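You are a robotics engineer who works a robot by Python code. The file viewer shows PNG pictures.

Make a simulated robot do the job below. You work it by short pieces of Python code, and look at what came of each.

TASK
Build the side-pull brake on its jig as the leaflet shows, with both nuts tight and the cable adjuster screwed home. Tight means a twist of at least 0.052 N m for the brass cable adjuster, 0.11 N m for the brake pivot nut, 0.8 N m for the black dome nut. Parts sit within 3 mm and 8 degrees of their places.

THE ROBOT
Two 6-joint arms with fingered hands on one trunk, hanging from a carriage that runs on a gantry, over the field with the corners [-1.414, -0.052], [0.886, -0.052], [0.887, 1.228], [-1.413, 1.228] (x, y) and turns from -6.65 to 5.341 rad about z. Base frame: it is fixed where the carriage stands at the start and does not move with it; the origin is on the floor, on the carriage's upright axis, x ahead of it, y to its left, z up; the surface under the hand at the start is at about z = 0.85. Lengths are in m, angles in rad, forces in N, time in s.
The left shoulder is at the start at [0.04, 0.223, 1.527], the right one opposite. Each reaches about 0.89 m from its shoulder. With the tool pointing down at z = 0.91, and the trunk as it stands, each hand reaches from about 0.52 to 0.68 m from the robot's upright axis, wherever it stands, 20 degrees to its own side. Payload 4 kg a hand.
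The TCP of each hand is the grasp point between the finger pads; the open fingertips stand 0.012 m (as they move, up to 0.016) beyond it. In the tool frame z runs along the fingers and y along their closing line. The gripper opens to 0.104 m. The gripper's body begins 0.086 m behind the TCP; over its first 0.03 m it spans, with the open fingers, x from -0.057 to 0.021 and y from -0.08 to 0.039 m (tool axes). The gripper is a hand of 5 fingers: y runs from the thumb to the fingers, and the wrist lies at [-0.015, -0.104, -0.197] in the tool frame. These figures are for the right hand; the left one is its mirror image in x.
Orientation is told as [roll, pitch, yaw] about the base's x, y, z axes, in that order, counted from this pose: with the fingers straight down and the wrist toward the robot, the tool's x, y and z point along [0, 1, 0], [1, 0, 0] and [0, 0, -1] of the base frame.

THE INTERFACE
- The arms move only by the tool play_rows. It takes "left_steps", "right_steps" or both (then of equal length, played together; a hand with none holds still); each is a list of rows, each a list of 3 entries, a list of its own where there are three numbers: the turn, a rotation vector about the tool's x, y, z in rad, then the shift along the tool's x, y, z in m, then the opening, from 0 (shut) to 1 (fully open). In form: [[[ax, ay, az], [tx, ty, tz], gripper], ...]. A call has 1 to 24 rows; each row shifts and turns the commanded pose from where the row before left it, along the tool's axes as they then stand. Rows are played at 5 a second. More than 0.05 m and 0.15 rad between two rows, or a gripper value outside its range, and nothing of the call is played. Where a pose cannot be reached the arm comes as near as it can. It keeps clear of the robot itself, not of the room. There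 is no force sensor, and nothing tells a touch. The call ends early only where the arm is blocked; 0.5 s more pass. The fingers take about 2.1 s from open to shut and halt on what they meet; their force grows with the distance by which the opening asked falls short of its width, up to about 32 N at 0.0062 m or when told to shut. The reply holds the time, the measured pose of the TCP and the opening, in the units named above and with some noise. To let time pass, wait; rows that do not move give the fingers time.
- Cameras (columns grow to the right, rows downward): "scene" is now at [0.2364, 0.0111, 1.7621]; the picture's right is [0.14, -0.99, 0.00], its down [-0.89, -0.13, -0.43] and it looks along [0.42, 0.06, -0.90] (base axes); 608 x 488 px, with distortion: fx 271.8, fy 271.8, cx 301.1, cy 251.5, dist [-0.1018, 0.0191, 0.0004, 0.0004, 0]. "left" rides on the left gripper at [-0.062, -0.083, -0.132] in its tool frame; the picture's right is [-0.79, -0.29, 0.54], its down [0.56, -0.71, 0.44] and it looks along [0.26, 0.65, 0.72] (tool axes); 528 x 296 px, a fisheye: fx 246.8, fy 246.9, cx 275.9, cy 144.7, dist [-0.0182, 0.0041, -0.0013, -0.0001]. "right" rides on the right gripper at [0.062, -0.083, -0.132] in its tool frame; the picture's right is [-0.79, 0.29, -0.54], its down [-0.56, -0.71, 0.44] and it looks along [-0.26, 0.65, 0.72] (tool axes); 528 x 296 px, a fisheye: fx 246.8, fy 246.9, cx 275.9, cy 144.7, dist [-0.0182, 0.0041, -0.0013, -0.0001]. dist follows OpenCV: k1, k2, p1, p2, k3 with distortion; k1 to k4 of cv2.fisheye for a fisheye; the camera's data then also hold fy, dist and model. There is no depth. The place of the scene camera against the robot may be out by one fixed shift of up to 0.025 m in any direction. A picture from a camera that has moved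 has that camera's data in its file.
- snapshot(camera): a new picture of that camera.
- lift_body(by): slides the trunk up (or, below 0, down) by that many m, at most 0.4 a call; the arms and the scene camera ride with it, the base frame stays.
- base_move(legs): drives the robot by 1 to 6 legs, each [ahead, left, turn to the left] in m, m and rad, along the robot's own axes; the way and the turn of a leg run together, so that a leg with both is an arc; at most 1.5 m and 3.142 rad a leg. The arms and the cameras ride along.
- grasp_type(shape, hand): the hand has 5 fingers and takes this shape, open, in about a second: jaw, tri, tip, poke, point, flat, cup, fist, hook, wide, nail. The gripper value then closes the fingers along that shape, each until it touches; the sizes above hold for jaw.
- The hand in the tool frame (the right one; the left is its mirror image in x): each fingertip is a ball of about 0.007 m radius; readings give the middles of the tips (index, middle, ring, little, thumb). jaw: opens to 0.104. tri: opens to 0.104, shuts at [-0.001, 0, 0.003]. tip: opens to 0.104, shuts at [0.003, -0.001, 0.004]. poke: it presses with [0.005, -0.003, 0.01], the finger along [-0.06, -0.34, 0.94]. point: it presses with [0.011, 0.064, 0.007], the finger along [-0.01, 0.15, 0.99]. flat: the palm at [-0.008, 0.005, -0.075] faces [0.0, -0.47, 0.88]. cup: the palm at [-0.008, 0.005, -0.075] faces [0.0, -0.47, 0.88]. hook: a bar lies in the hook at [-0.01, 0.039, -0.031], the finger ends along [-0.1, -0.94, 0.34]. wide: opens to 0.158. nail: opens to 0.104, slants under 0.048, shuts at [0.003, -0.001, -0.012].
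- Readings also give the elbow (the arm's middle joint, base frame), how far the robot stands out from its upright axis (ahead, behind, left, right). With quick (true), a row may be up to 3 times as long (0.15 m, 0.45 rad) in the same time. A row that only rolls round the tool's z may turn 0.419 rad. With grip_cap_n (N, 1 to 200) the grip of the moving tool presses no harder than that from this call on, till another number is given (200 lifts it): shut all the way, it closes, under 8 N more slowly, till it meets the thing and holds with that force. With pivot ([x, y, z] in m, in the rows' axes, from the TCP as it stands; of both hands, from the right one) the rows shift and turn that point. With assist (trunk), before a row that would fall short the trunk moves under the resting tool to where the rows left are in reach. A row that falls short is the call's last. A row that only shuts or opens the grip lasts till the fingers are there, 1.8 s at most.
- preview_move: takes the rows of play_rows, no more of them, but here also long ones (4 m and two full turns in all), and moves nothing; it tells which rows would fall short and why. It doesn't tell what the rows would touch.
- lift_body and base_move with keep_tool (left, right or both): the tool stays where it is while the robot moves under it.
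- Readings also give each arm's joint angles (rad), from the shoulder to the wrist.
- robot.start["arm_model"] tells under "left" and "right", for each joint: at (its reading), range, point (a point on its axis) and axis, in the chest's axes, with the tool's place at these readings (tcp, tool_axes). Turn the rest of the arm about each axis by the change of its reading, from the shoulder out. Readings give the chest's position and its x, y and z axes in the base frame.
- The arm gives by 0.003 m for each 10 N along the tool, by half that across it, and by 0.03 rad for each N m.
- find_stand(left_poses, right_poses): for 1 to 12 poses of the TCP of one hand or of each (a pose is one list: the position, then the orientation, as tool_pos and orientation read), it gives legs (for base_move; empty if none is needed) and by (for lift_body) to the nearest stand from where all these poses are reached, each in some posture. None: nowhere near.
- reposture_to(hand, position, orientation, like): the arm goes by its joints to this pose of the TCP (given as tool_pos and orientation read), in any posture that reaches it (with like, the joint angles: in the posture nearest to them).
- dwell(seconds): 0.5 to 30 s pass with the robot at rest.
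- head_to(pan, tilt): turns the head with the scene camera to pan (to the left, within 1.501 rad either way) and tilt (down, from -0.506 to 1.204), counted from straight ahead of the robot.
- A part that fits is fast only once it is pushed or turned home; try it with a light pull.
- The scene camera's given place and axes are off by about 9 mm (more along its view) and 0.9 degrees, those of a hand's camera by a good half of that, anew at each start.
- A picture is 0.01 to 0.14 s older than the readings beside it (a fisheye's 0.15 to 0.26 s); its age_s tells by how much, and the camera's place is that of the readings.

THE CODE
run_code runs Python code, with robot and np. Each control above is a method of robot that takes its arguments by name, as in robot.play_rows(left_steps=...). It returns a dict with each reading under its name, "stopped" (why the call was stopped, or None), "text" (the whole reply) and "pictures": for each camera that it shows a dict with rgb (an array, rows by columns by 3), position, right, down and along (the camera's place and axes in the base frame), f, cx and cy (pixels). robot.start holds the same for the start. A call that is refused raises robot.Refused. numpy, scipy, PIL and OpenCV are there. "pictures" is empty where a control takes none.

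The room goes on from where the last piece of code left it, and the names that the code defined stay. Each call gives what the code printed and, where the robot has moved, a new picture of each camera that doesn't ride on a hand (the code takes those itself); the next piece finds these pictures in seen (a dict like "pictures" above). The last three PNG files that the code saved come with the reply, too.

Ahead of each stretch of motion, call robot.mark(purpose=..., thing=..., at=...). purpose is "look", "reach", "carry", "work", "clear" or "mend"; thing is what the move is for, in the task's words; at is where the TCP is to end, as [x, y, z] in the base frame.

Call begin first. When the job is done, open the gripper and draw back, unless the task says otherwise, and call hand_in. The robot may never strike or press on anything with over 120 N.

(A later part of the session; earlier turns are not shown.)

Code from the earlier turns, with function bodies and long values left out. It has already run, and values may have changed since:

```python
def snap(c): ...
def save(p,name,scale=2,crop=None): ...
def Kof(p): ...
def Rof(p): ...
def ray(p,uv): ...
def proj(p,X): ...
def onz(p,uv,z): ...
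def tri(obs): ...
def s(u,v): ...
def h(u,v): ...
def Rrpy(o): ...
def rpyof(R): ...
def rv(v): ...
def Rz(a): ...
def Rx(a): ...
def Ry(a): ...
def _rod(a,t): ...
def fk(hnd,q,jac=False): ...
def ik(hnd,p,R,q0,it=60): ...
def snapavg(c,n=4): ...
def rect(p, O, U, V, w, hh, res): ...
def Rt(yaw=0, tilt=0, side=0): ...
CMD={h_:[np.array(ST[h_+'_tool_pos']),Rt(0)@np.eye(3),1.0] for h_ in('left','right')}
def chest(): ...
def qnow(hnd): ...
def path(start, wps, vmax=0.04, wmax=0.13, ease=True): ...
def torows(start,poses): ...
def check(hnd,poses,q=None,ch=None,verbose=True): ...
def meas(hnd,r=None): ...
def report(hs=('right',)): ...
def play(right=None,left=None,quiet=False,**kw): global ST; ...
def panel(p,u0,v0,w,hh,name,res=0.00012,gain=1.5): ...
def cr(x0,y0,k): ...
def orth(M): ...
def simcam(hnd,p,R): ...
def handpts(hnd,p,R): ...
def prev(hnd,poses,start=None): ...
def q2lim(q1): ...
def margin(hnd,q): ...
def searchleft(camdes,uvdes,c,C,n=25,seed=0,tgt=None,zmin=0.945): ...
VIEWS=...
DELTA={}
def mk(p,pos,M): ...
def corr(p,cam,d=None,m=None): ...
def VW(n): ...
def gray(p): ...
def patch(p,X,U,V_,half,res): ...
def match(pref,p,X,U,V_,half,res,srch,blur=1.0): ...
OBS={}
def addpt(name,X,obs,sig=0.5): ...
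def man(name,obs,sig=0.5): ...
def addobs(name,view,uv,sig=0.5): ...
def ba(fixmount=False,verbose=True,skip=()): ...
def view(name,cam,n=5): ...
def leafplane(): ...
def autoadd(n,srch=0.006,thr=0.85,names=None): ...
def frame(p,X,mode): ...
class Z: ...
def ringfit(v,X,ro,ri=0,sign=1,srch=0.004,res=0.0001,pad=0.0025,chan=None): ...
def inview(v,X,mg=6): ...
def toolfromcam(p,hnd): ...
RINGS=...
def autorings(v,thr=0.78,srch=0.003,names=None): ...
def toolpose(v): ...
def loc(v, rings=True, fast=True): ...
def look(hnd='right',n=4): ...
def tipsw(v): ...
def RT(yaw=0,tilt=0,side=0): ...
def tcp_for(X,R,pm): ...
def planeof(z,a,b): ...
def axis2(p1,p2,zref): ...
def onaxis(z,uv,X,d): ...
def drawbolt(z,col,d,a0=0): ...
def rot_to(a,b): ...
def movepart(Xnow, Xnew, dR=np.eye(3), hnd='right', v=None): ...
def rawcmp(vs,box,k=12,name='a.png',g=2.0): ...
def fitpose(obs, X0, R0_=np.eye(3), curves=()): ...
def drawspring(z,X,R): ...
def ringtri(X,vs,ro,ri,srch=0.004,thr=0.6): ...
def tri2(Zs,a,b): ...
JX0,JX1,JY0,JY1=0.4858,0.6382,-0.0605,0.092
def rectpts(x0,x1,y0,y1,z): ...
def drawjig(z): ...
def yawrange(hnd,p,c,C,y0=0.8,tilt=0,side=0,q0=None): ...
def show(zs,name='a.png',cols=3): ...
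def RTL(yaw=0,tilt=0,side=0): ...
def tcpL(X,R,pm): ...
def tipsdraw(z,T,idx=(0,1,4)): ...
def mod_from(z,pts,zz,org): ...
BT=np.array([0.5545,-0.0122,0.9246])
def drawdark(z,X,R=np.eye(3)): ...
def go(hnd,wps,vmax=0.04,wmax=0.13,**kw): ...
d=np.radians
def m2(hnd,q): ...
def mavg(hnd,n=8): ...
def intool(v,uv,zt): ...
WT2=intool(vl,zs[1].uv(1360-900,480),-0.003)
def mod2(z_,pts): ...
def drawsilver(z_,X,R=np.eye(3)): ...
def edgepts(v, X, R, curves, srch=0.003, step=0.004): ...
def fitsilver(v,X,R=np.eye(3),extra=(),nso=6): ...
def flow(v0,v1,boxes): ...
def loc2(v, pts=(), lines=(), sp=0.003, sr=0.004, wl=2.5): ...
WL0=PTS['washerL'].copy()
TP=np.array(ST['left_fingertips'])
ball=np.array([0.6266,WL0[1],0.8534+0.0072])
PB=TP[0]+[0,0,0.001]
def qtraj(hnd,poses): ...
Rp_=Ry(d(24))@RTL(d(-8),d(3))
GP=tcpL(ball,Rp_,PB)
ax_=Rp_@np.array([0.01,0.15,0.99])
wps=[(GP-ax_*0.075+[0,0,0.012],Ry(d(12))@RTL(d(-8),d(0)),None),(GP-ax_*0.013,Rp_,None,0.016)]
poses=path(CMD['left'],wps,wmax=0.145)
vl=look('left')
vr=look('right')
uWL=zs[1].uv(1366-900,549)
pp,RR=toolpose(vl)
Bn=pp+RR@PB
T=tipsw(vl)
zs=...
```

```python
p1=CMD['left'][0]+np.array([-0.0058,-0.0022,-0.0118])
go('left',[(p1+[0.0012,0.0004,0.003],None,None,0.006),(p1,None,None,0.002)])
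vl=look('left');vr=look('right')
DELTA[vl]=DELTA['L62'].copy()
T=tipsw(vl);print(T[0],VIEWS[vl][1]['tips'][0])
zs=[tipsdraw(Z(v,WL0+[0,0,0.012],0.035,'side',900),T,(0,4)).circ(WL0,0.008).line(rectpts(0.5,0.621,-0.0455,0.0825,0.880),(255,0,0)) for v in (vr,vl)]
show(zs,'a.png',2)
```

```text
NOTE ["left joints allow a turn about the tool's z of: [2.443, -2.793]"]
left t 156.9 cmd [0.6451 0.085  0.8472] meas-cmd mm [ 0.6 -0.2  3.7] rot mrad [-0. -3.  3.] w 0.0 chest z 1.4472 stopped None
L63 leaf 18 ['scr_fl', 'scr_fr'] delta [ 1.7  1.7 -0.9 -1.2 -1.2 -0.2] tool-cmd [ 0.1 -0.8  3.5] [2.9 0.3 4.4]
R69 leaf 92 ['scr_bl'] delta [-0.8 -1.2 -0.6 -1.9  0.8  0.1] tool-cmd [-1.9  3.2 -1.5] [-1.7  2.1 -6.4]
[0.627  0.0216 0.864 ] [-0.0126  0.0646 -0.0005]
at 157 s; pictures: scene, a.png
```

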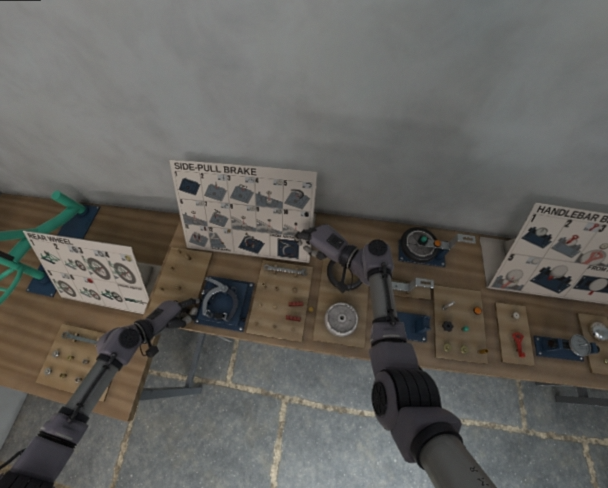

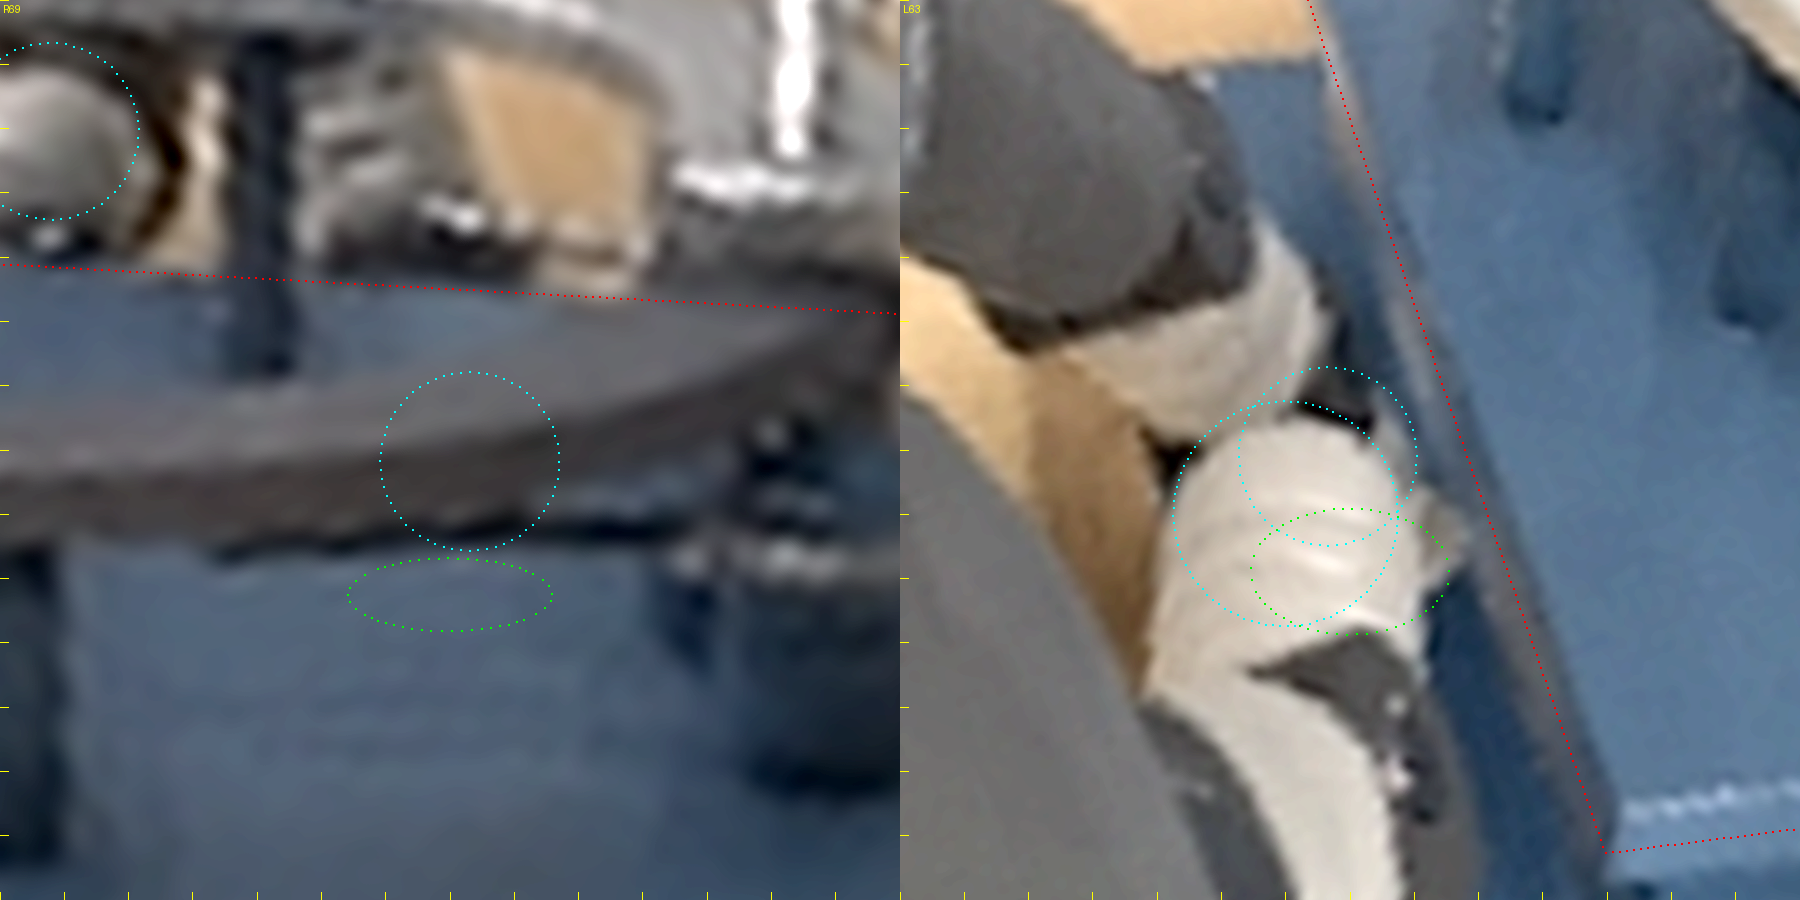

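```python
p1=CMD['left'][0]+np.array([0.008,0,0.0003])
robot.mark(purpose='work',thing='washer',at=p1.tolist())
go('left',[(p1,None,None,0.002)])
vl=look('left')
DELTA[vl]=DELTA['L62'].copy()
T=tipsw(vl);print(T[0],VIEWS[vl][1]['tips'][0])
zs=[tipsdraw(Z(v,WL0+[0,0,0.012],0.035,'side',900),T,(0,4)).circ(WL0,0.008).line(rectpts(0.5,0.621,-0.0455,0.0825,0.880),(255,0,0)) for v in ('L63',vl)]
show(zs,'a.png',2)
```

```text
NOTE ["left joints allow a turn about the tool's z of: [2.443, -2.793]"]
left t 158.4 cmd [0.6531 0.085  0.8475] meas-cmd mm [-0.4 -1.   3. ] rot mrad [-6.  6.  0.] w 0.0 chest z 1.4472 stopped None
L64 leaf 18 ['scr_bl', 'scr_fl', 'scr_fr'] delta [ 2.   1.3 -2.  -1.2 -0.3 -0.3] tool-cmd [-0.3 -0.4  2.8] [-1.4  3.7 -0.4]
[0.6349 0.0222 0.8634] [-0.0119  0.0635 -0.0001]
at 158 s; pictures: scene, a.png
```

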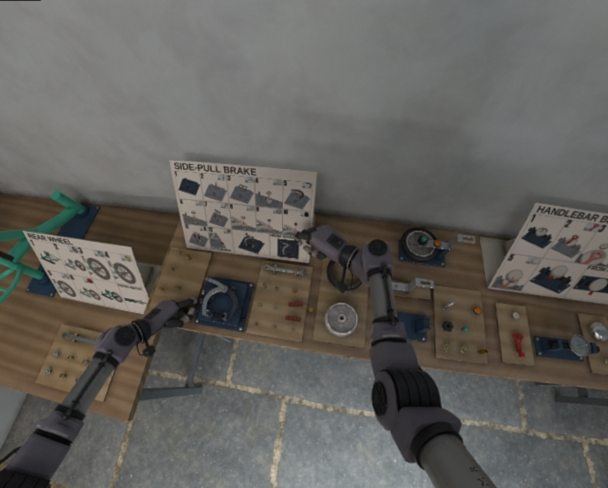

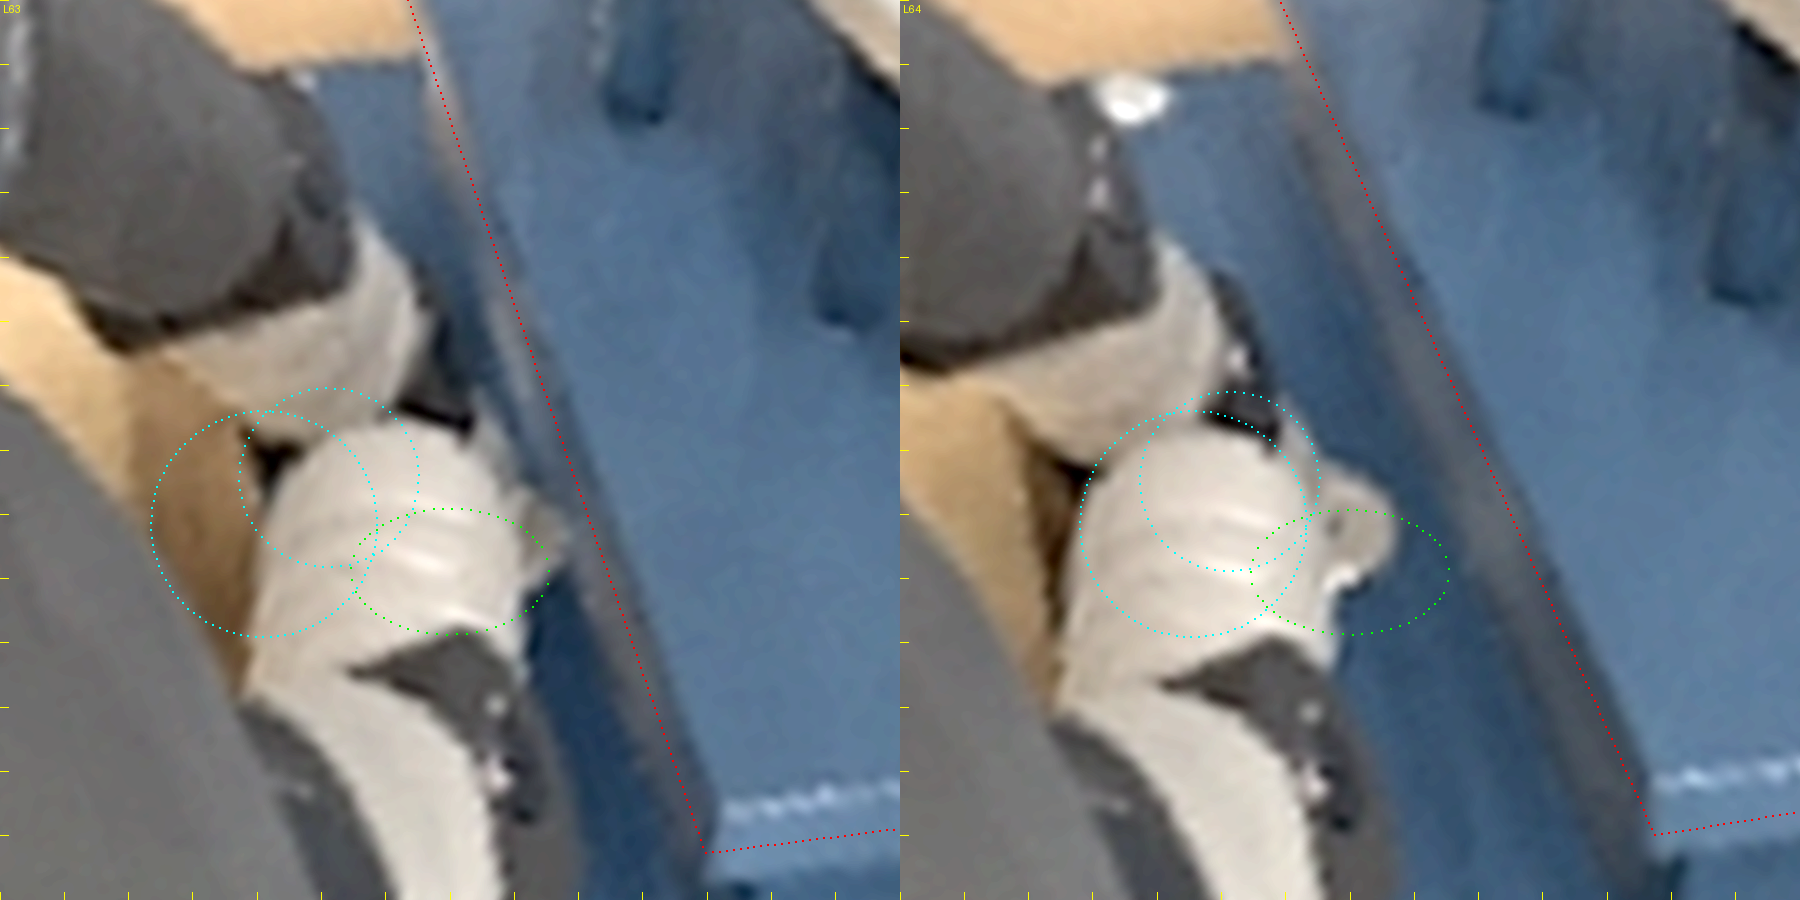

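```python
p0=CMD['left'][0]
Rw=Ry(d(5))@RTL(d(6));WL1=np.array([0.631,0.022,0.8534])
NWL=np.array([-0.0045,-0.001,-0.003])
GW=tcpL([WL1[0],WL1[1],0.852],Rw,NWL);print(GW)
robot.mark(purpose='reach',thing='washer',at=GW.tolist())
up=GW+np.array([0.016,0.012,0.058])
wps=[(p0+[0.002,0,0.008],None,None,0.008),(p0+[0.006,-0.012,0.035],Ry(d(17))@RTL(d(-3),d(1)),None,0.02),(up,Rw,None,0.025)]
poses=path(CMD['left'],wps,wmax=0.12);print(prev('left',poses));check('left',poses)
print(np.array([p_+R_@TP[0] for p_,R_,g in poses]).round(3))
go('left',wps,wmax=0.12)
vl=look('left')
ST=robot.grasp_type(shape='nail',hand='left');CMD['left'][2]=1.0
RINGS.pop('washerL',None)
loc2(vl)
zs=[Z(vl,WL1,0.03,'top',900).circ(WL0,0.008).line(rectpts(0.5,0.621,-0.0455,0.0825,0.880),(255,0,0)).line(rectpts(JX0,JX1,JY0,JY1,0.852))]
show(zs,'a.png',2);save(VIEWS[vl][1],'b.png',2)
```

```text
[0.6368 0.0208 0.8481]
every row is in reach
check left n 7 err 0.0000 margin 0.65 jump 0.29 q [-0.34  0.46  1.86  0.34 -0.86  0.3 ]
[[ 0.637  0.023  0.865]
 [ 0.638  0.023  0.869]
 [ 0.642  0.016  0.88 ]
 [ 0.645  0.009  0.89 ]
 [ 0.646 -0.005  0.896]
 [ 0.647 -0.019  0.902]
 [ 0.648 -0.033  0.909]]
NOTE ["left joints allow a turn about the tool's z of: [2.269, -2.269]"]
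left t 160.3 cmd [0.6528 0.0328 0.9061] meas-cmd mm [0.5 0.6 1.7] rot mrad [ 5. -3.  5.] w 0.0961 chest z 1.4472 stopped None
L65 leaf 15 ['scr_bl'] delta [-1.5  2.4 -3.4 -1.7 -0.4  0.3] tool-cmd [-0.3 -0.1  1.4] [4.2 3.3 2.6]
L65 res {'scr_bl': [0.1, 0.0]} [] lf rms 0.19
delta [-1.3  1.3  0.2 -3.2 -0.   0.6] tool-cmd [-1.3  0.5  1.7] [4.5 2.2 6.2]
at 161 s; pictures: scene, a.png, b.png
```

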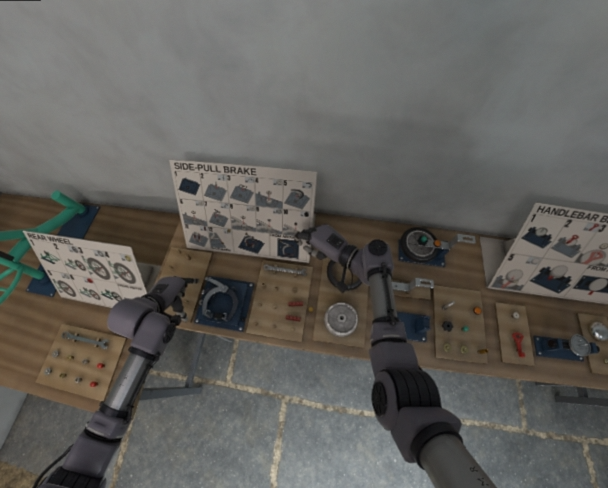

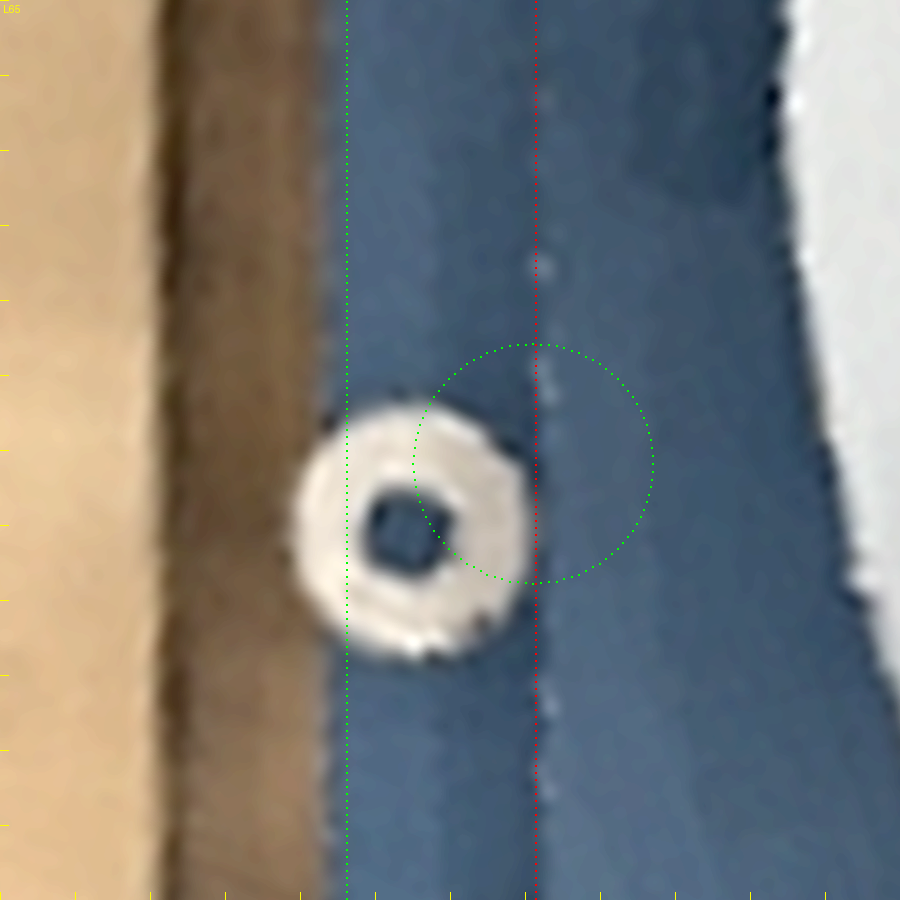

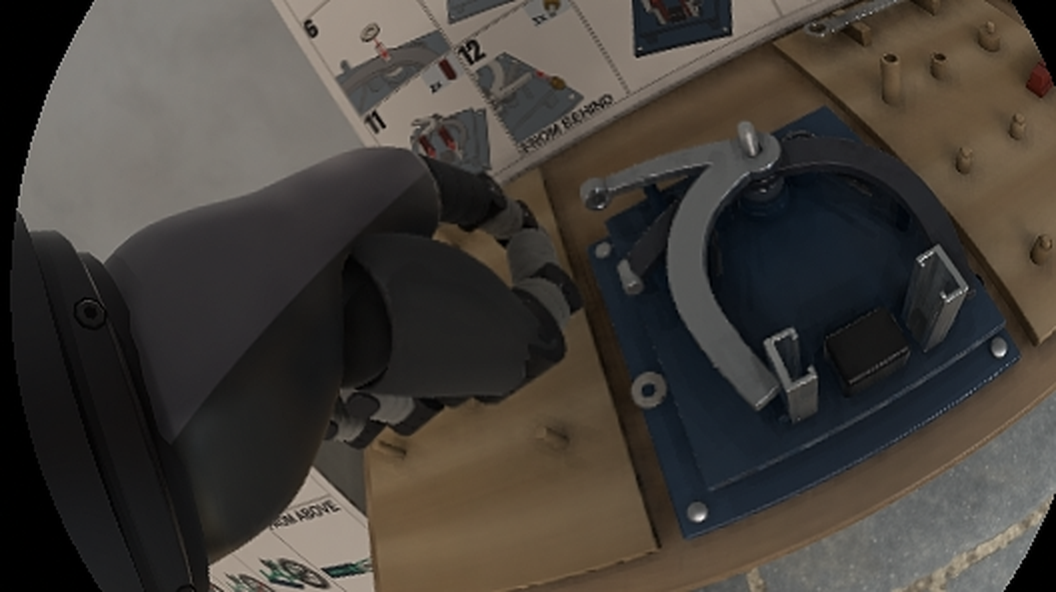

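```python
WL1=np.array([0.6332,0.0268,0.8534])
Rw=Ry(d(2))@RTL(d(6))
GW=tcpL([WL1[0],WL1[1],0.852],Rw,NWL);print(GW)
wps=[(GW+[0.006,0.002,0.035],Rw,0.45,0.005),(GW+[0.001,0,0.010],None,0.22,0.009)]
poses=path(CMD['left'],wps);print(len(poses),prev('left',poses))
go('left',wps,grip_cap_n=5)
vl=look('left');vr=look('right');print(autorings(vl,thr=0.7,srch=0.004));loc2(vl)
T=tipsw(vl);print(T[[0,4]],VIEWS[vl][1]['tips'][[0,4]])
zs=[tipsdraw(Z(vl,WL1+[0,0,0.005],0.035,'side',900),T,(0,4)).circ(WL1,0.008).line(rectpts(0.5,0.621,-0.0455,0.0825,0.880),(255,0,0)).line(rectpts(JX0,JX1,JY0,JY1,0.852))]
show(zs,'a.png',2);save(VIEWS[vl][1],'b.png',2)
```

```text
[0.6392 0.0256 0.8484]
8 every row is in reach
NOTE ["left joints allow a turn about the tool's z of: [2.967, -2.967]"]
left t 165.6 cmd [0.6402 0.0256 0.8584] meas-cmd mm [-0.4  0.4  0.2] rot mrad [ 7. -3.  4.] w 0.0297 chest z 1.4472 stopped None
L66 leaf 11 [] delta [-0.8  0.5 -2.5 -0.9 -0.4  0.2] tool-cmd [-0.4  0.3  0.6] [ 7.1 -2.5  1.4]
R70 leaf 93 ['scr_bl', 'ring'] delta [-0.9 -0.8 -1.  -2.4  0.7  0.2] tool-cmd [-2.8  3.1 -1.3] [-1.8  2.7 -6.8]
['scr_fl', 'scr_fr']
L66 res {'scr_fl': [-0.0, -0.0], 'scr_fr': [0.1, -0.0]} [] lf rms 0.19
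delta [ 1.   1.7  2.  -2.1 -1.6  0.8] tool-cmd [-1.4 -0.4  1. ] [ 8.9 -1.3  5.9]
[[0.6337 0.0053 0.8711]
 [0.6352 0.0472 0.8727]] [[-0.0076  0.0191 -0.0118]
 [-0.0016 -0.0224 -0.0131]]
at 166 s; pictures: scene, a.png, b.png
```

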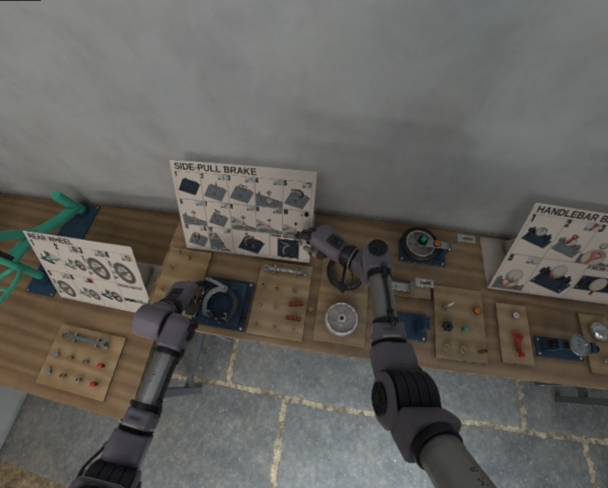

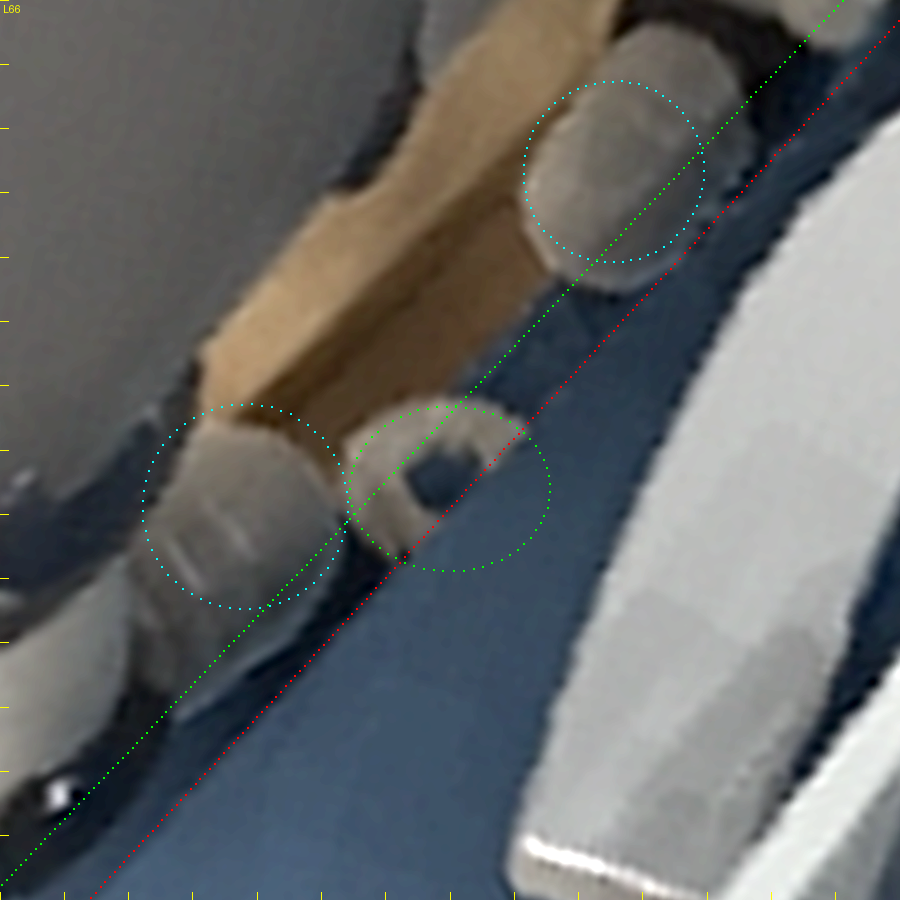

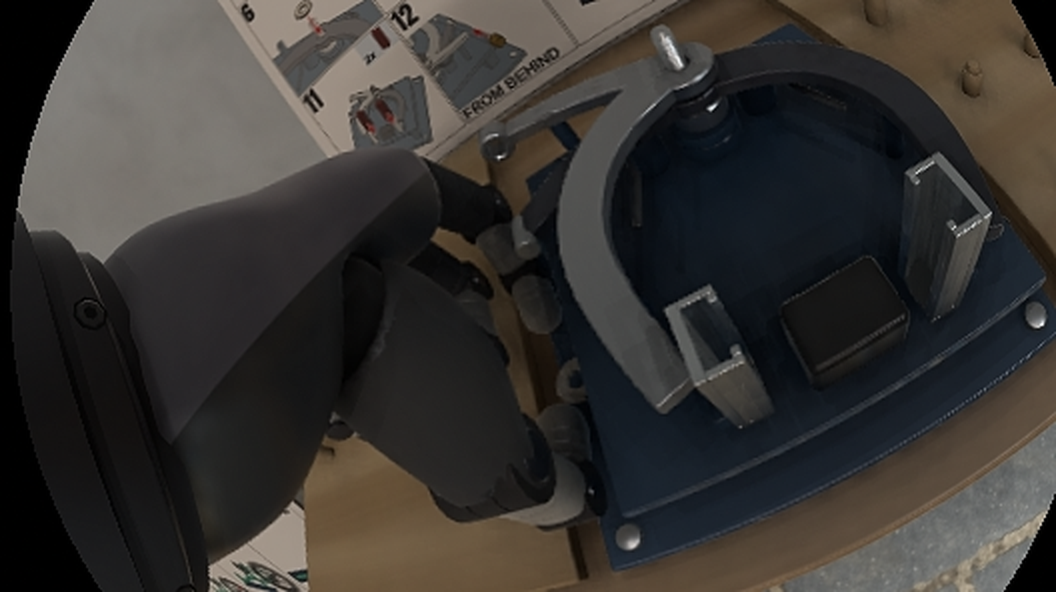

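```python
Wm=onz(zs[0].p,zs[0].uv(444,479),0.853);pp,RR=toolpose(vl);print(Wm,RR.T@(Wm-pp)*1000)
des=np.array([Wm[0],Wm[1],0.8518])-RR@np.array([-0.0045,-0.0012,-0.003]);dl=des-pp;print(dl)
G=CMD['left'][0]+dl+[0,0,-0.0018]
go('left',[(G+[0,0,0.005],None,None,0.008),(G,None,None,0.0026)])
vl=look('left');autorings(vl,thr=0.7,srch=0.004);loc2(vl)
T=tipsw(vl);print(T[[0,4]],VIEWS[vl][1]['tips'][[0,4]])
zs=[tipsdraw(Z(vl,WL1+[0,0,0.005],0.03,'side',900),T,(0,4)).circ(Wm,0.008).line(rectpts(0.5,0.621,-0.0455,0.0825,0.880),(255,0,0)).line(rectpts(JX0,JX1,JY0,JY1,0.852))]
show(zs,'a.png',2)
```

```text
[0.6342 0.0263 0.853 ] [-4.2591 -1.5513  6.4528]
[-0.0001  0.0004 -0.0107]
NOTE ["left joints allow a turn about the tool's z of: [2.967, -2.967]"]
left t 166.8 cmd [0.6401 0.026  0.8459] meas-cmd mm [1.  0.9 4.8] rot mrad [ 4. -5.  1.] w 0.0232 chest z 1.4473 stopped None
L67 leaf 9 [] delta [-0.8  0.3 -2.1 -0.8 -0.3  0.2] tool-cmd [ 0.6 -0.7  2.5] [ 3.  -1.7  2. ]
L67 res {} [] lf rms 0.41
delta [-0.3  0.4 -0.6 -1.3 -0.3  0.3] tool-cmd [ 0.2 -0.5  2.6] [ 3.4 -1.7  3.4]
[[0.6352 0.0086 0.8622]
 [0.6388 0.045  0.8626]] [[-0.0072  0.0162 -0.0135]
 [ 0.0002 -0.0196 -0.014 ]]
at 167 s; pictures: scene, a.png
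```

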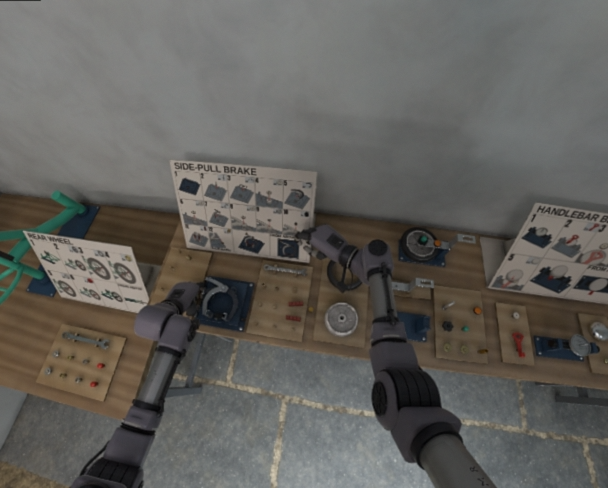

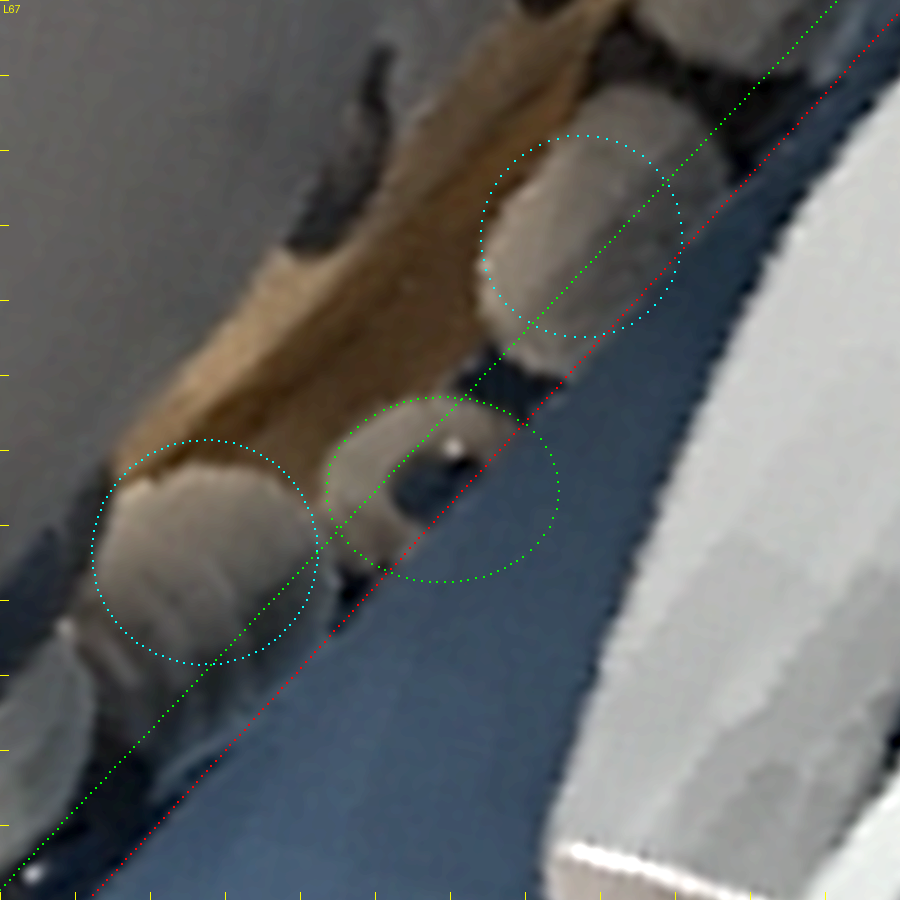

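```python
p0=CMD['left'][0]+np.array([-0.0018,-0.0005,0.0014]);R0c=CMD['left'][1]
play(left=[(p0,R0c,0.22)]+[(p0,R0c,0.0)]*3,grip_cap_n=5);print(ST['left_fingertips'])
robot.mark(purpose='carry',thing='washer',at=[0.56,-0.015,0.912])
go('left',[(p0+[0.003,0,0.024],None,None,0.008)])
vl=look('left')
pp,RR=toolpose(vl);Wn=pp+RR@np.array([-0.004,-0.002,-0.003])
zs=[Z(vl,Wn,0.025,'side',900).circ(Wn,0.008)]
show(zs,'a.png',2)
```

```text
NOTE ["left joints allow a turn about the tool's z of: [2.967, -2.967]"]
left t 168.1 cmd [0.6383 0.0255 0.8473] meas-cmd mm [ 1.1 -0.1  3.3] rot mrad [ 4. -5.  3.] w 0.0091 chest z 1.4472 stopped None
[[-0.007, 0.0088, -0.0118], [0.0102, -0.0041, -0.0469], [0.026, -0.0068, -0.055], [0.0428, -0.01, -0.0623], [-0.0018, -0.0149, -0.0132]]
NOTE ["left joints allow a turn about the tool's z of: [2.443, -2.618]"]
left t 169.3 cmd [0.6413 0.0255 0.8713] meas-cmd mm [1.2 0.6 2. ] rot mrad [ 7. -3.  4.] w 0.0098 chest z 1.4472 stopped None
L68 leaf 10 [] delta [-1.   1.6 -4.5 -1.8 -0.7  0.2] tool-cmd [-0.1  0.7  1. ] [ 5.3 -1.5  1.7]
at 169 s; pictures: scene, a.png
```

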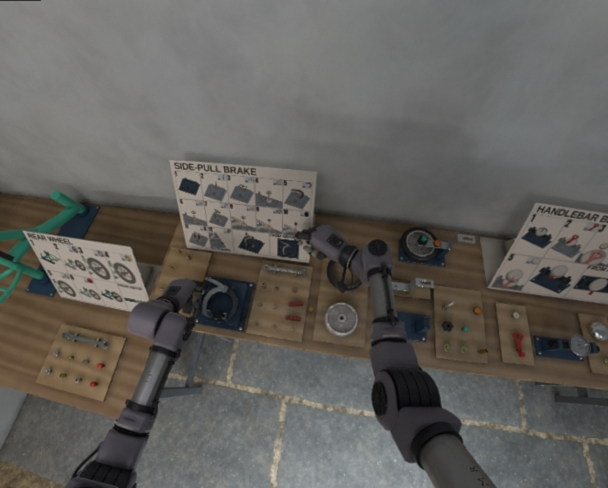

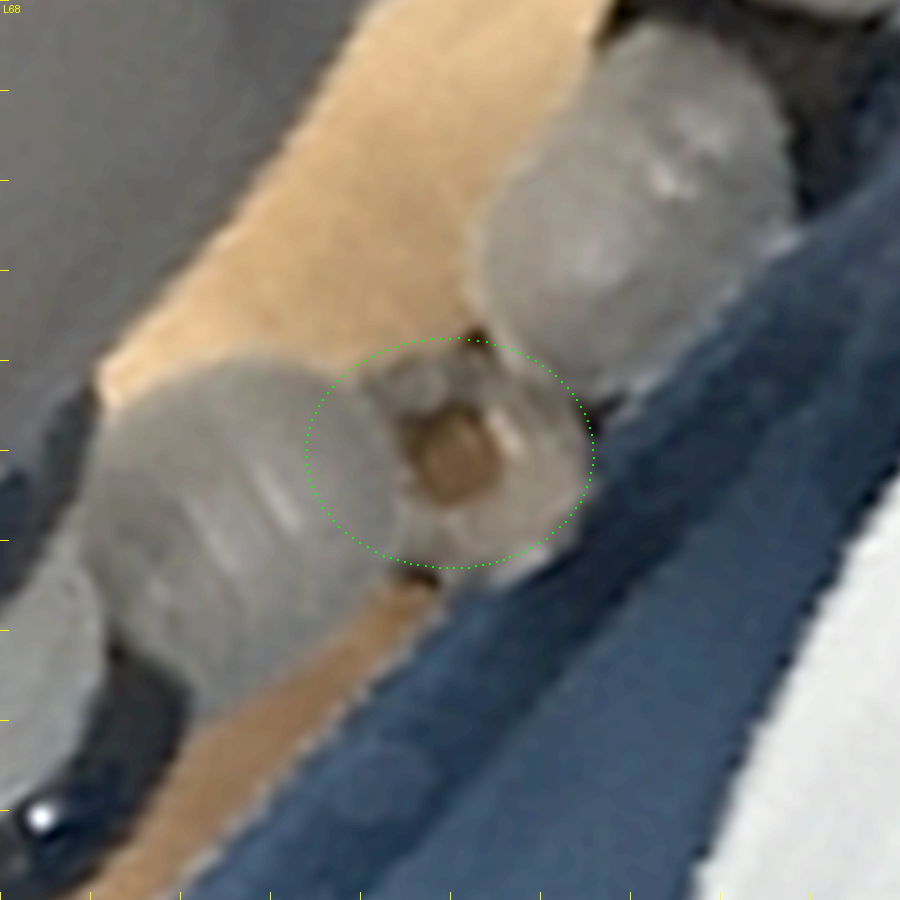

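```python
WT3=intool(vl,zs[0].uv(452,456),-0.003);print(WT3)
Rb=RTL(0);Hb=np.array([0.561,-0.0159,0.9275])+Rb@(WT2-WT3);print(Hb)
p0=CMD['left'][0]
wps=[(np.array([p0[0]+0.002,p0[1]-0.003,0.925]),None,None,0.022),(np.array([0.625,0.012,0.94]),RTL(d(3)),None,0.025),(Hb+[0,0,0.009],Rb,None,0.025),(Hb,None,None)]
poses=path(CMD['left'],wps,wmax=0.14);print(len(poses),prev('left',poses));check('left',poses)
go('left',wps,wmax=0.14)
vl=look('left');vr=look('right')
Xw=BT+[0,0,0.008]
zs=[Z(v,BT+[0,0,0.003],0.018,'side',900).circ(Xw,0.008).circ(BT,0.003,(255,0,0)) for v in (vr,vl)]
show(zs,'a.png',2)
```

```text
[-0.0043 -0.0023 -0.003 ]
[ 0.5601 -0.0154  0.9275]
9 every row is in reach
check left n 9 err 0.0000 margin 0.28 jump 0.09 q [-0.15  0.09  1.88  0.07 -1.08  0.03]
NOTE ["left joints allow a turn about the tool's z of: [1.92, -2.269]"]
left t 171.6 cmd [ 0.5601 -0.0154  0.9275] meas-cmd mm [-0.2  0.4  1.2] rot mrad [7. 1. 5.] w 0.0098 chest z 1.4472 stopped None
L69 leaf 30 ['scr_br'] delta [-1.6  0.8 -2.8 -1.7 -0.2  0.6] tool-cmd [-0.2  0.5  0.7] [7.9 3.4 2.2]
R71 leaf 92 ['scr_bl', 'ring'] delta [-0.7 -1.2 -0.7 -1.9  0.9  0.1] tool-cmd [-2.4  3.3 -1.4] [-1.6  2.4 -6.6]
at 172 s; pictures: scene, a.png
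```

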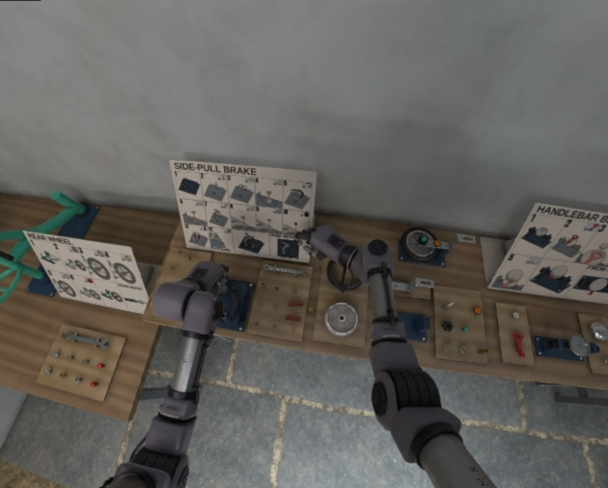

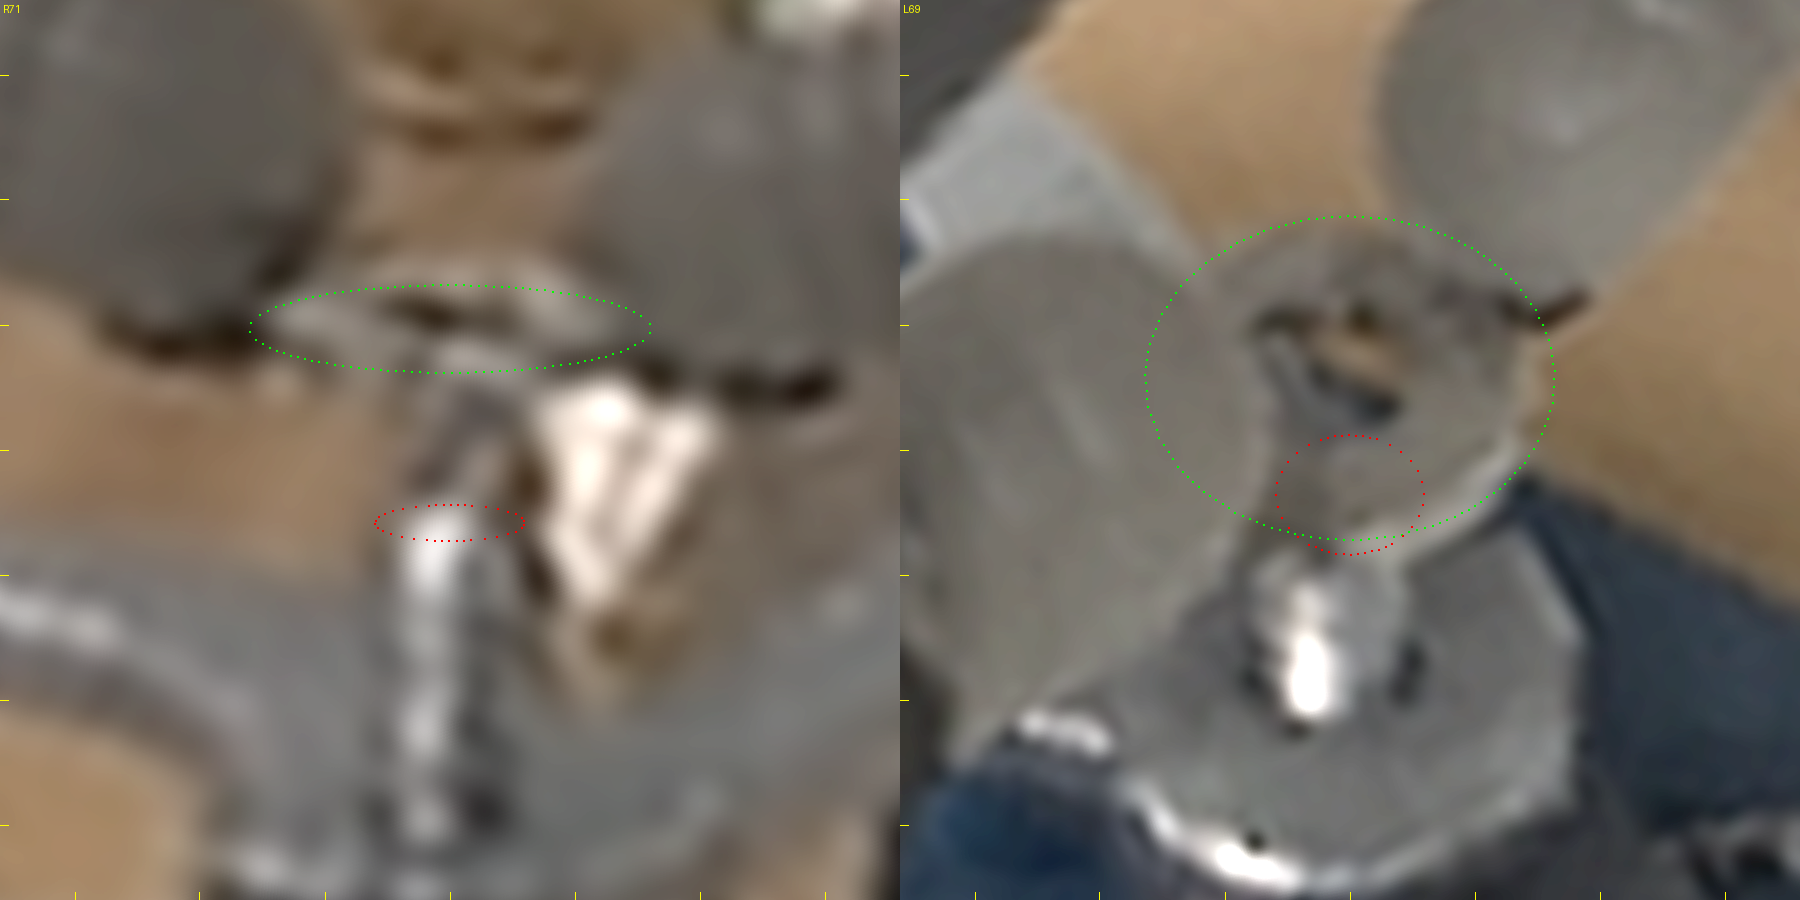

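```python
p0=CMD['left'][0]+np.array([0,-0.0001,0])
go('left',[(p0+[0,0,-0.005],None,None,0.005),(p0+[0,0,-0.0125],None,None,0.0025),(p0+[0,0,-0.0172],None,None,0.0025)])
vl=look('left');vr=look('right')
zs=[Z(v,BT+[0,0,-0.006],0.018,'side',900).circ(BT,0.003,(255,0,0)) for v in (vr,vl)]
show(zs,'a.png',2)
```

```text
NOTE ["left joints allow a turn about the tool's z of: [2.094, -2.443]"]
left t 173.3 cmd [ 0.5601 -0.0155  0.9103] meas-cmd mm [1.1 1.2 1. ] rot mrad [7. 1. 5.] w 0.0058 chest z 1.4472 stopped None
L70 leaf 27 ['scr_br', 'ring'] delta [-5.2  1.  -2.1 -1.5 -0.6  2. ] tool-cmd [ 0.4 -0.7  2.2] [4.  2.7 3.8]
R72 leaf 93 ['scr_bl', 'ring'] delta [-0.7 -1.3 -0.5 -1.9  0.9  0.2] tool-cmd [-2.4  3.3 -1.4] [-1.6  2.3 -6.4]
at 173 s; pictures: scene, a.png
```

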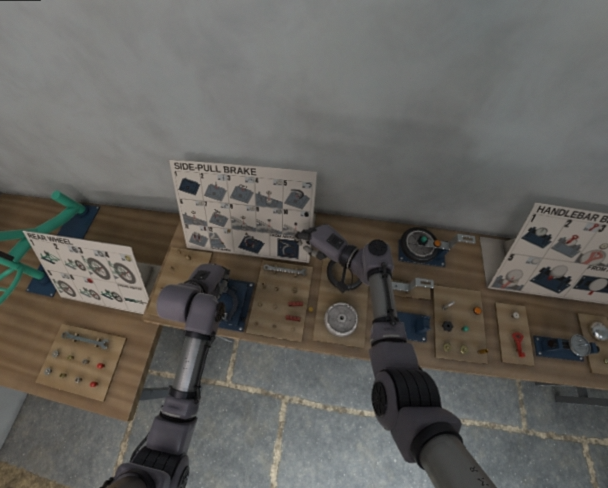

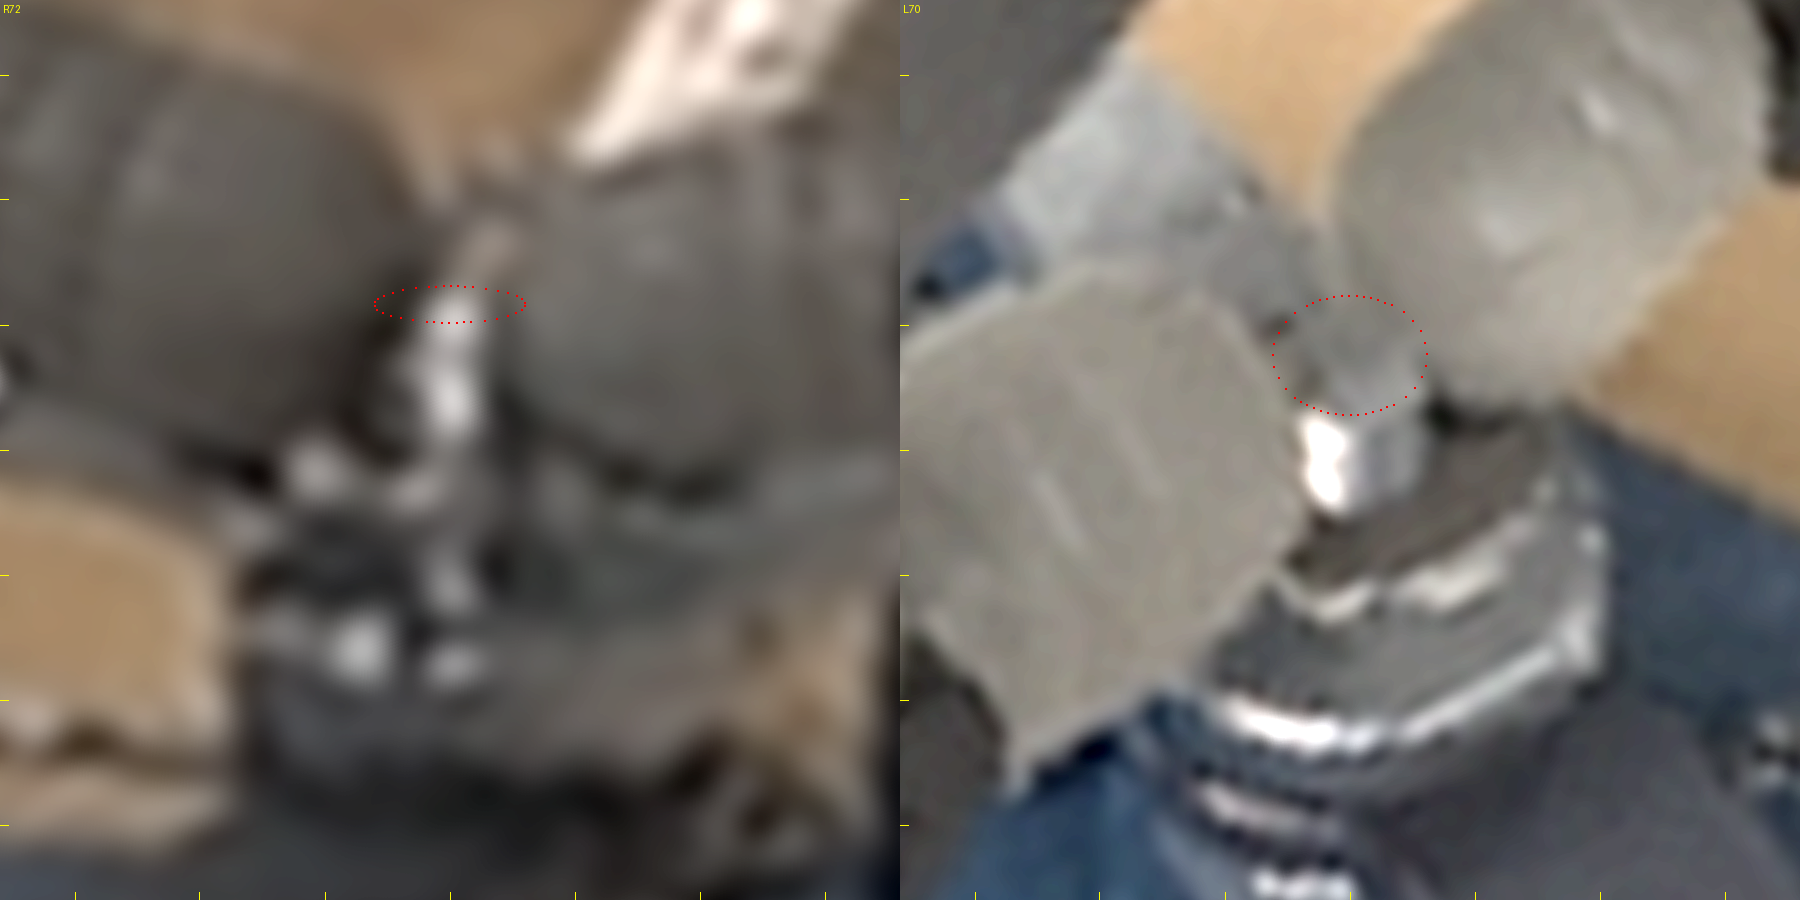

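```python
p0=CMD['left'][0]
robot.mark(purpose='clear',thing='washer',at=(p0+[0,0,0.04]).tolist())
go('left',[(None,None,0.2),(p0+[0,0,0.04],None,0.2,0.014)])
vl=look('left');vr=look('right')
zs=[Z(v,[0.5545,-0.0122,0.915],0.022,'side',900).circ(BT,0.003,(255,0,0)).circ([0.5545,-0.0122,0.9135],0.008) for v in (vr,vl)]
show(zs,'a.png',2);save(VIEWS[vl][1],'b.png',2)
```

```text
NOTE ["left joints allow a turn about the tool's z of: [1.92, -1.047]"]
left t 175.5 cmd [ 0.5601 -0.0155  0.9503] meas-cmd mm [1.4 0.5 0.2] rot mrad [8. 1. 5.] w 0.0202 chest z 1.4472 stopped None
L71 leaf 36 ['scr_br', 'scr_fr'] delta [-1.4  0.8 -1.1 -1.4 -0.4  0.2] tool-cmd [-0.2  0.3 -0.9] [7.2 2.6 5.6]
R73 leaf 92 ['scr_bl', 'ring'] delta [-0.7 -1.1 -0.6 -2.3  0.9  0.1] tool-cmd [-2.6  3.2 -1.4] [-1.6  2.3 -6.3]
at 176 s; pictures: scene, a.png, b.png
```

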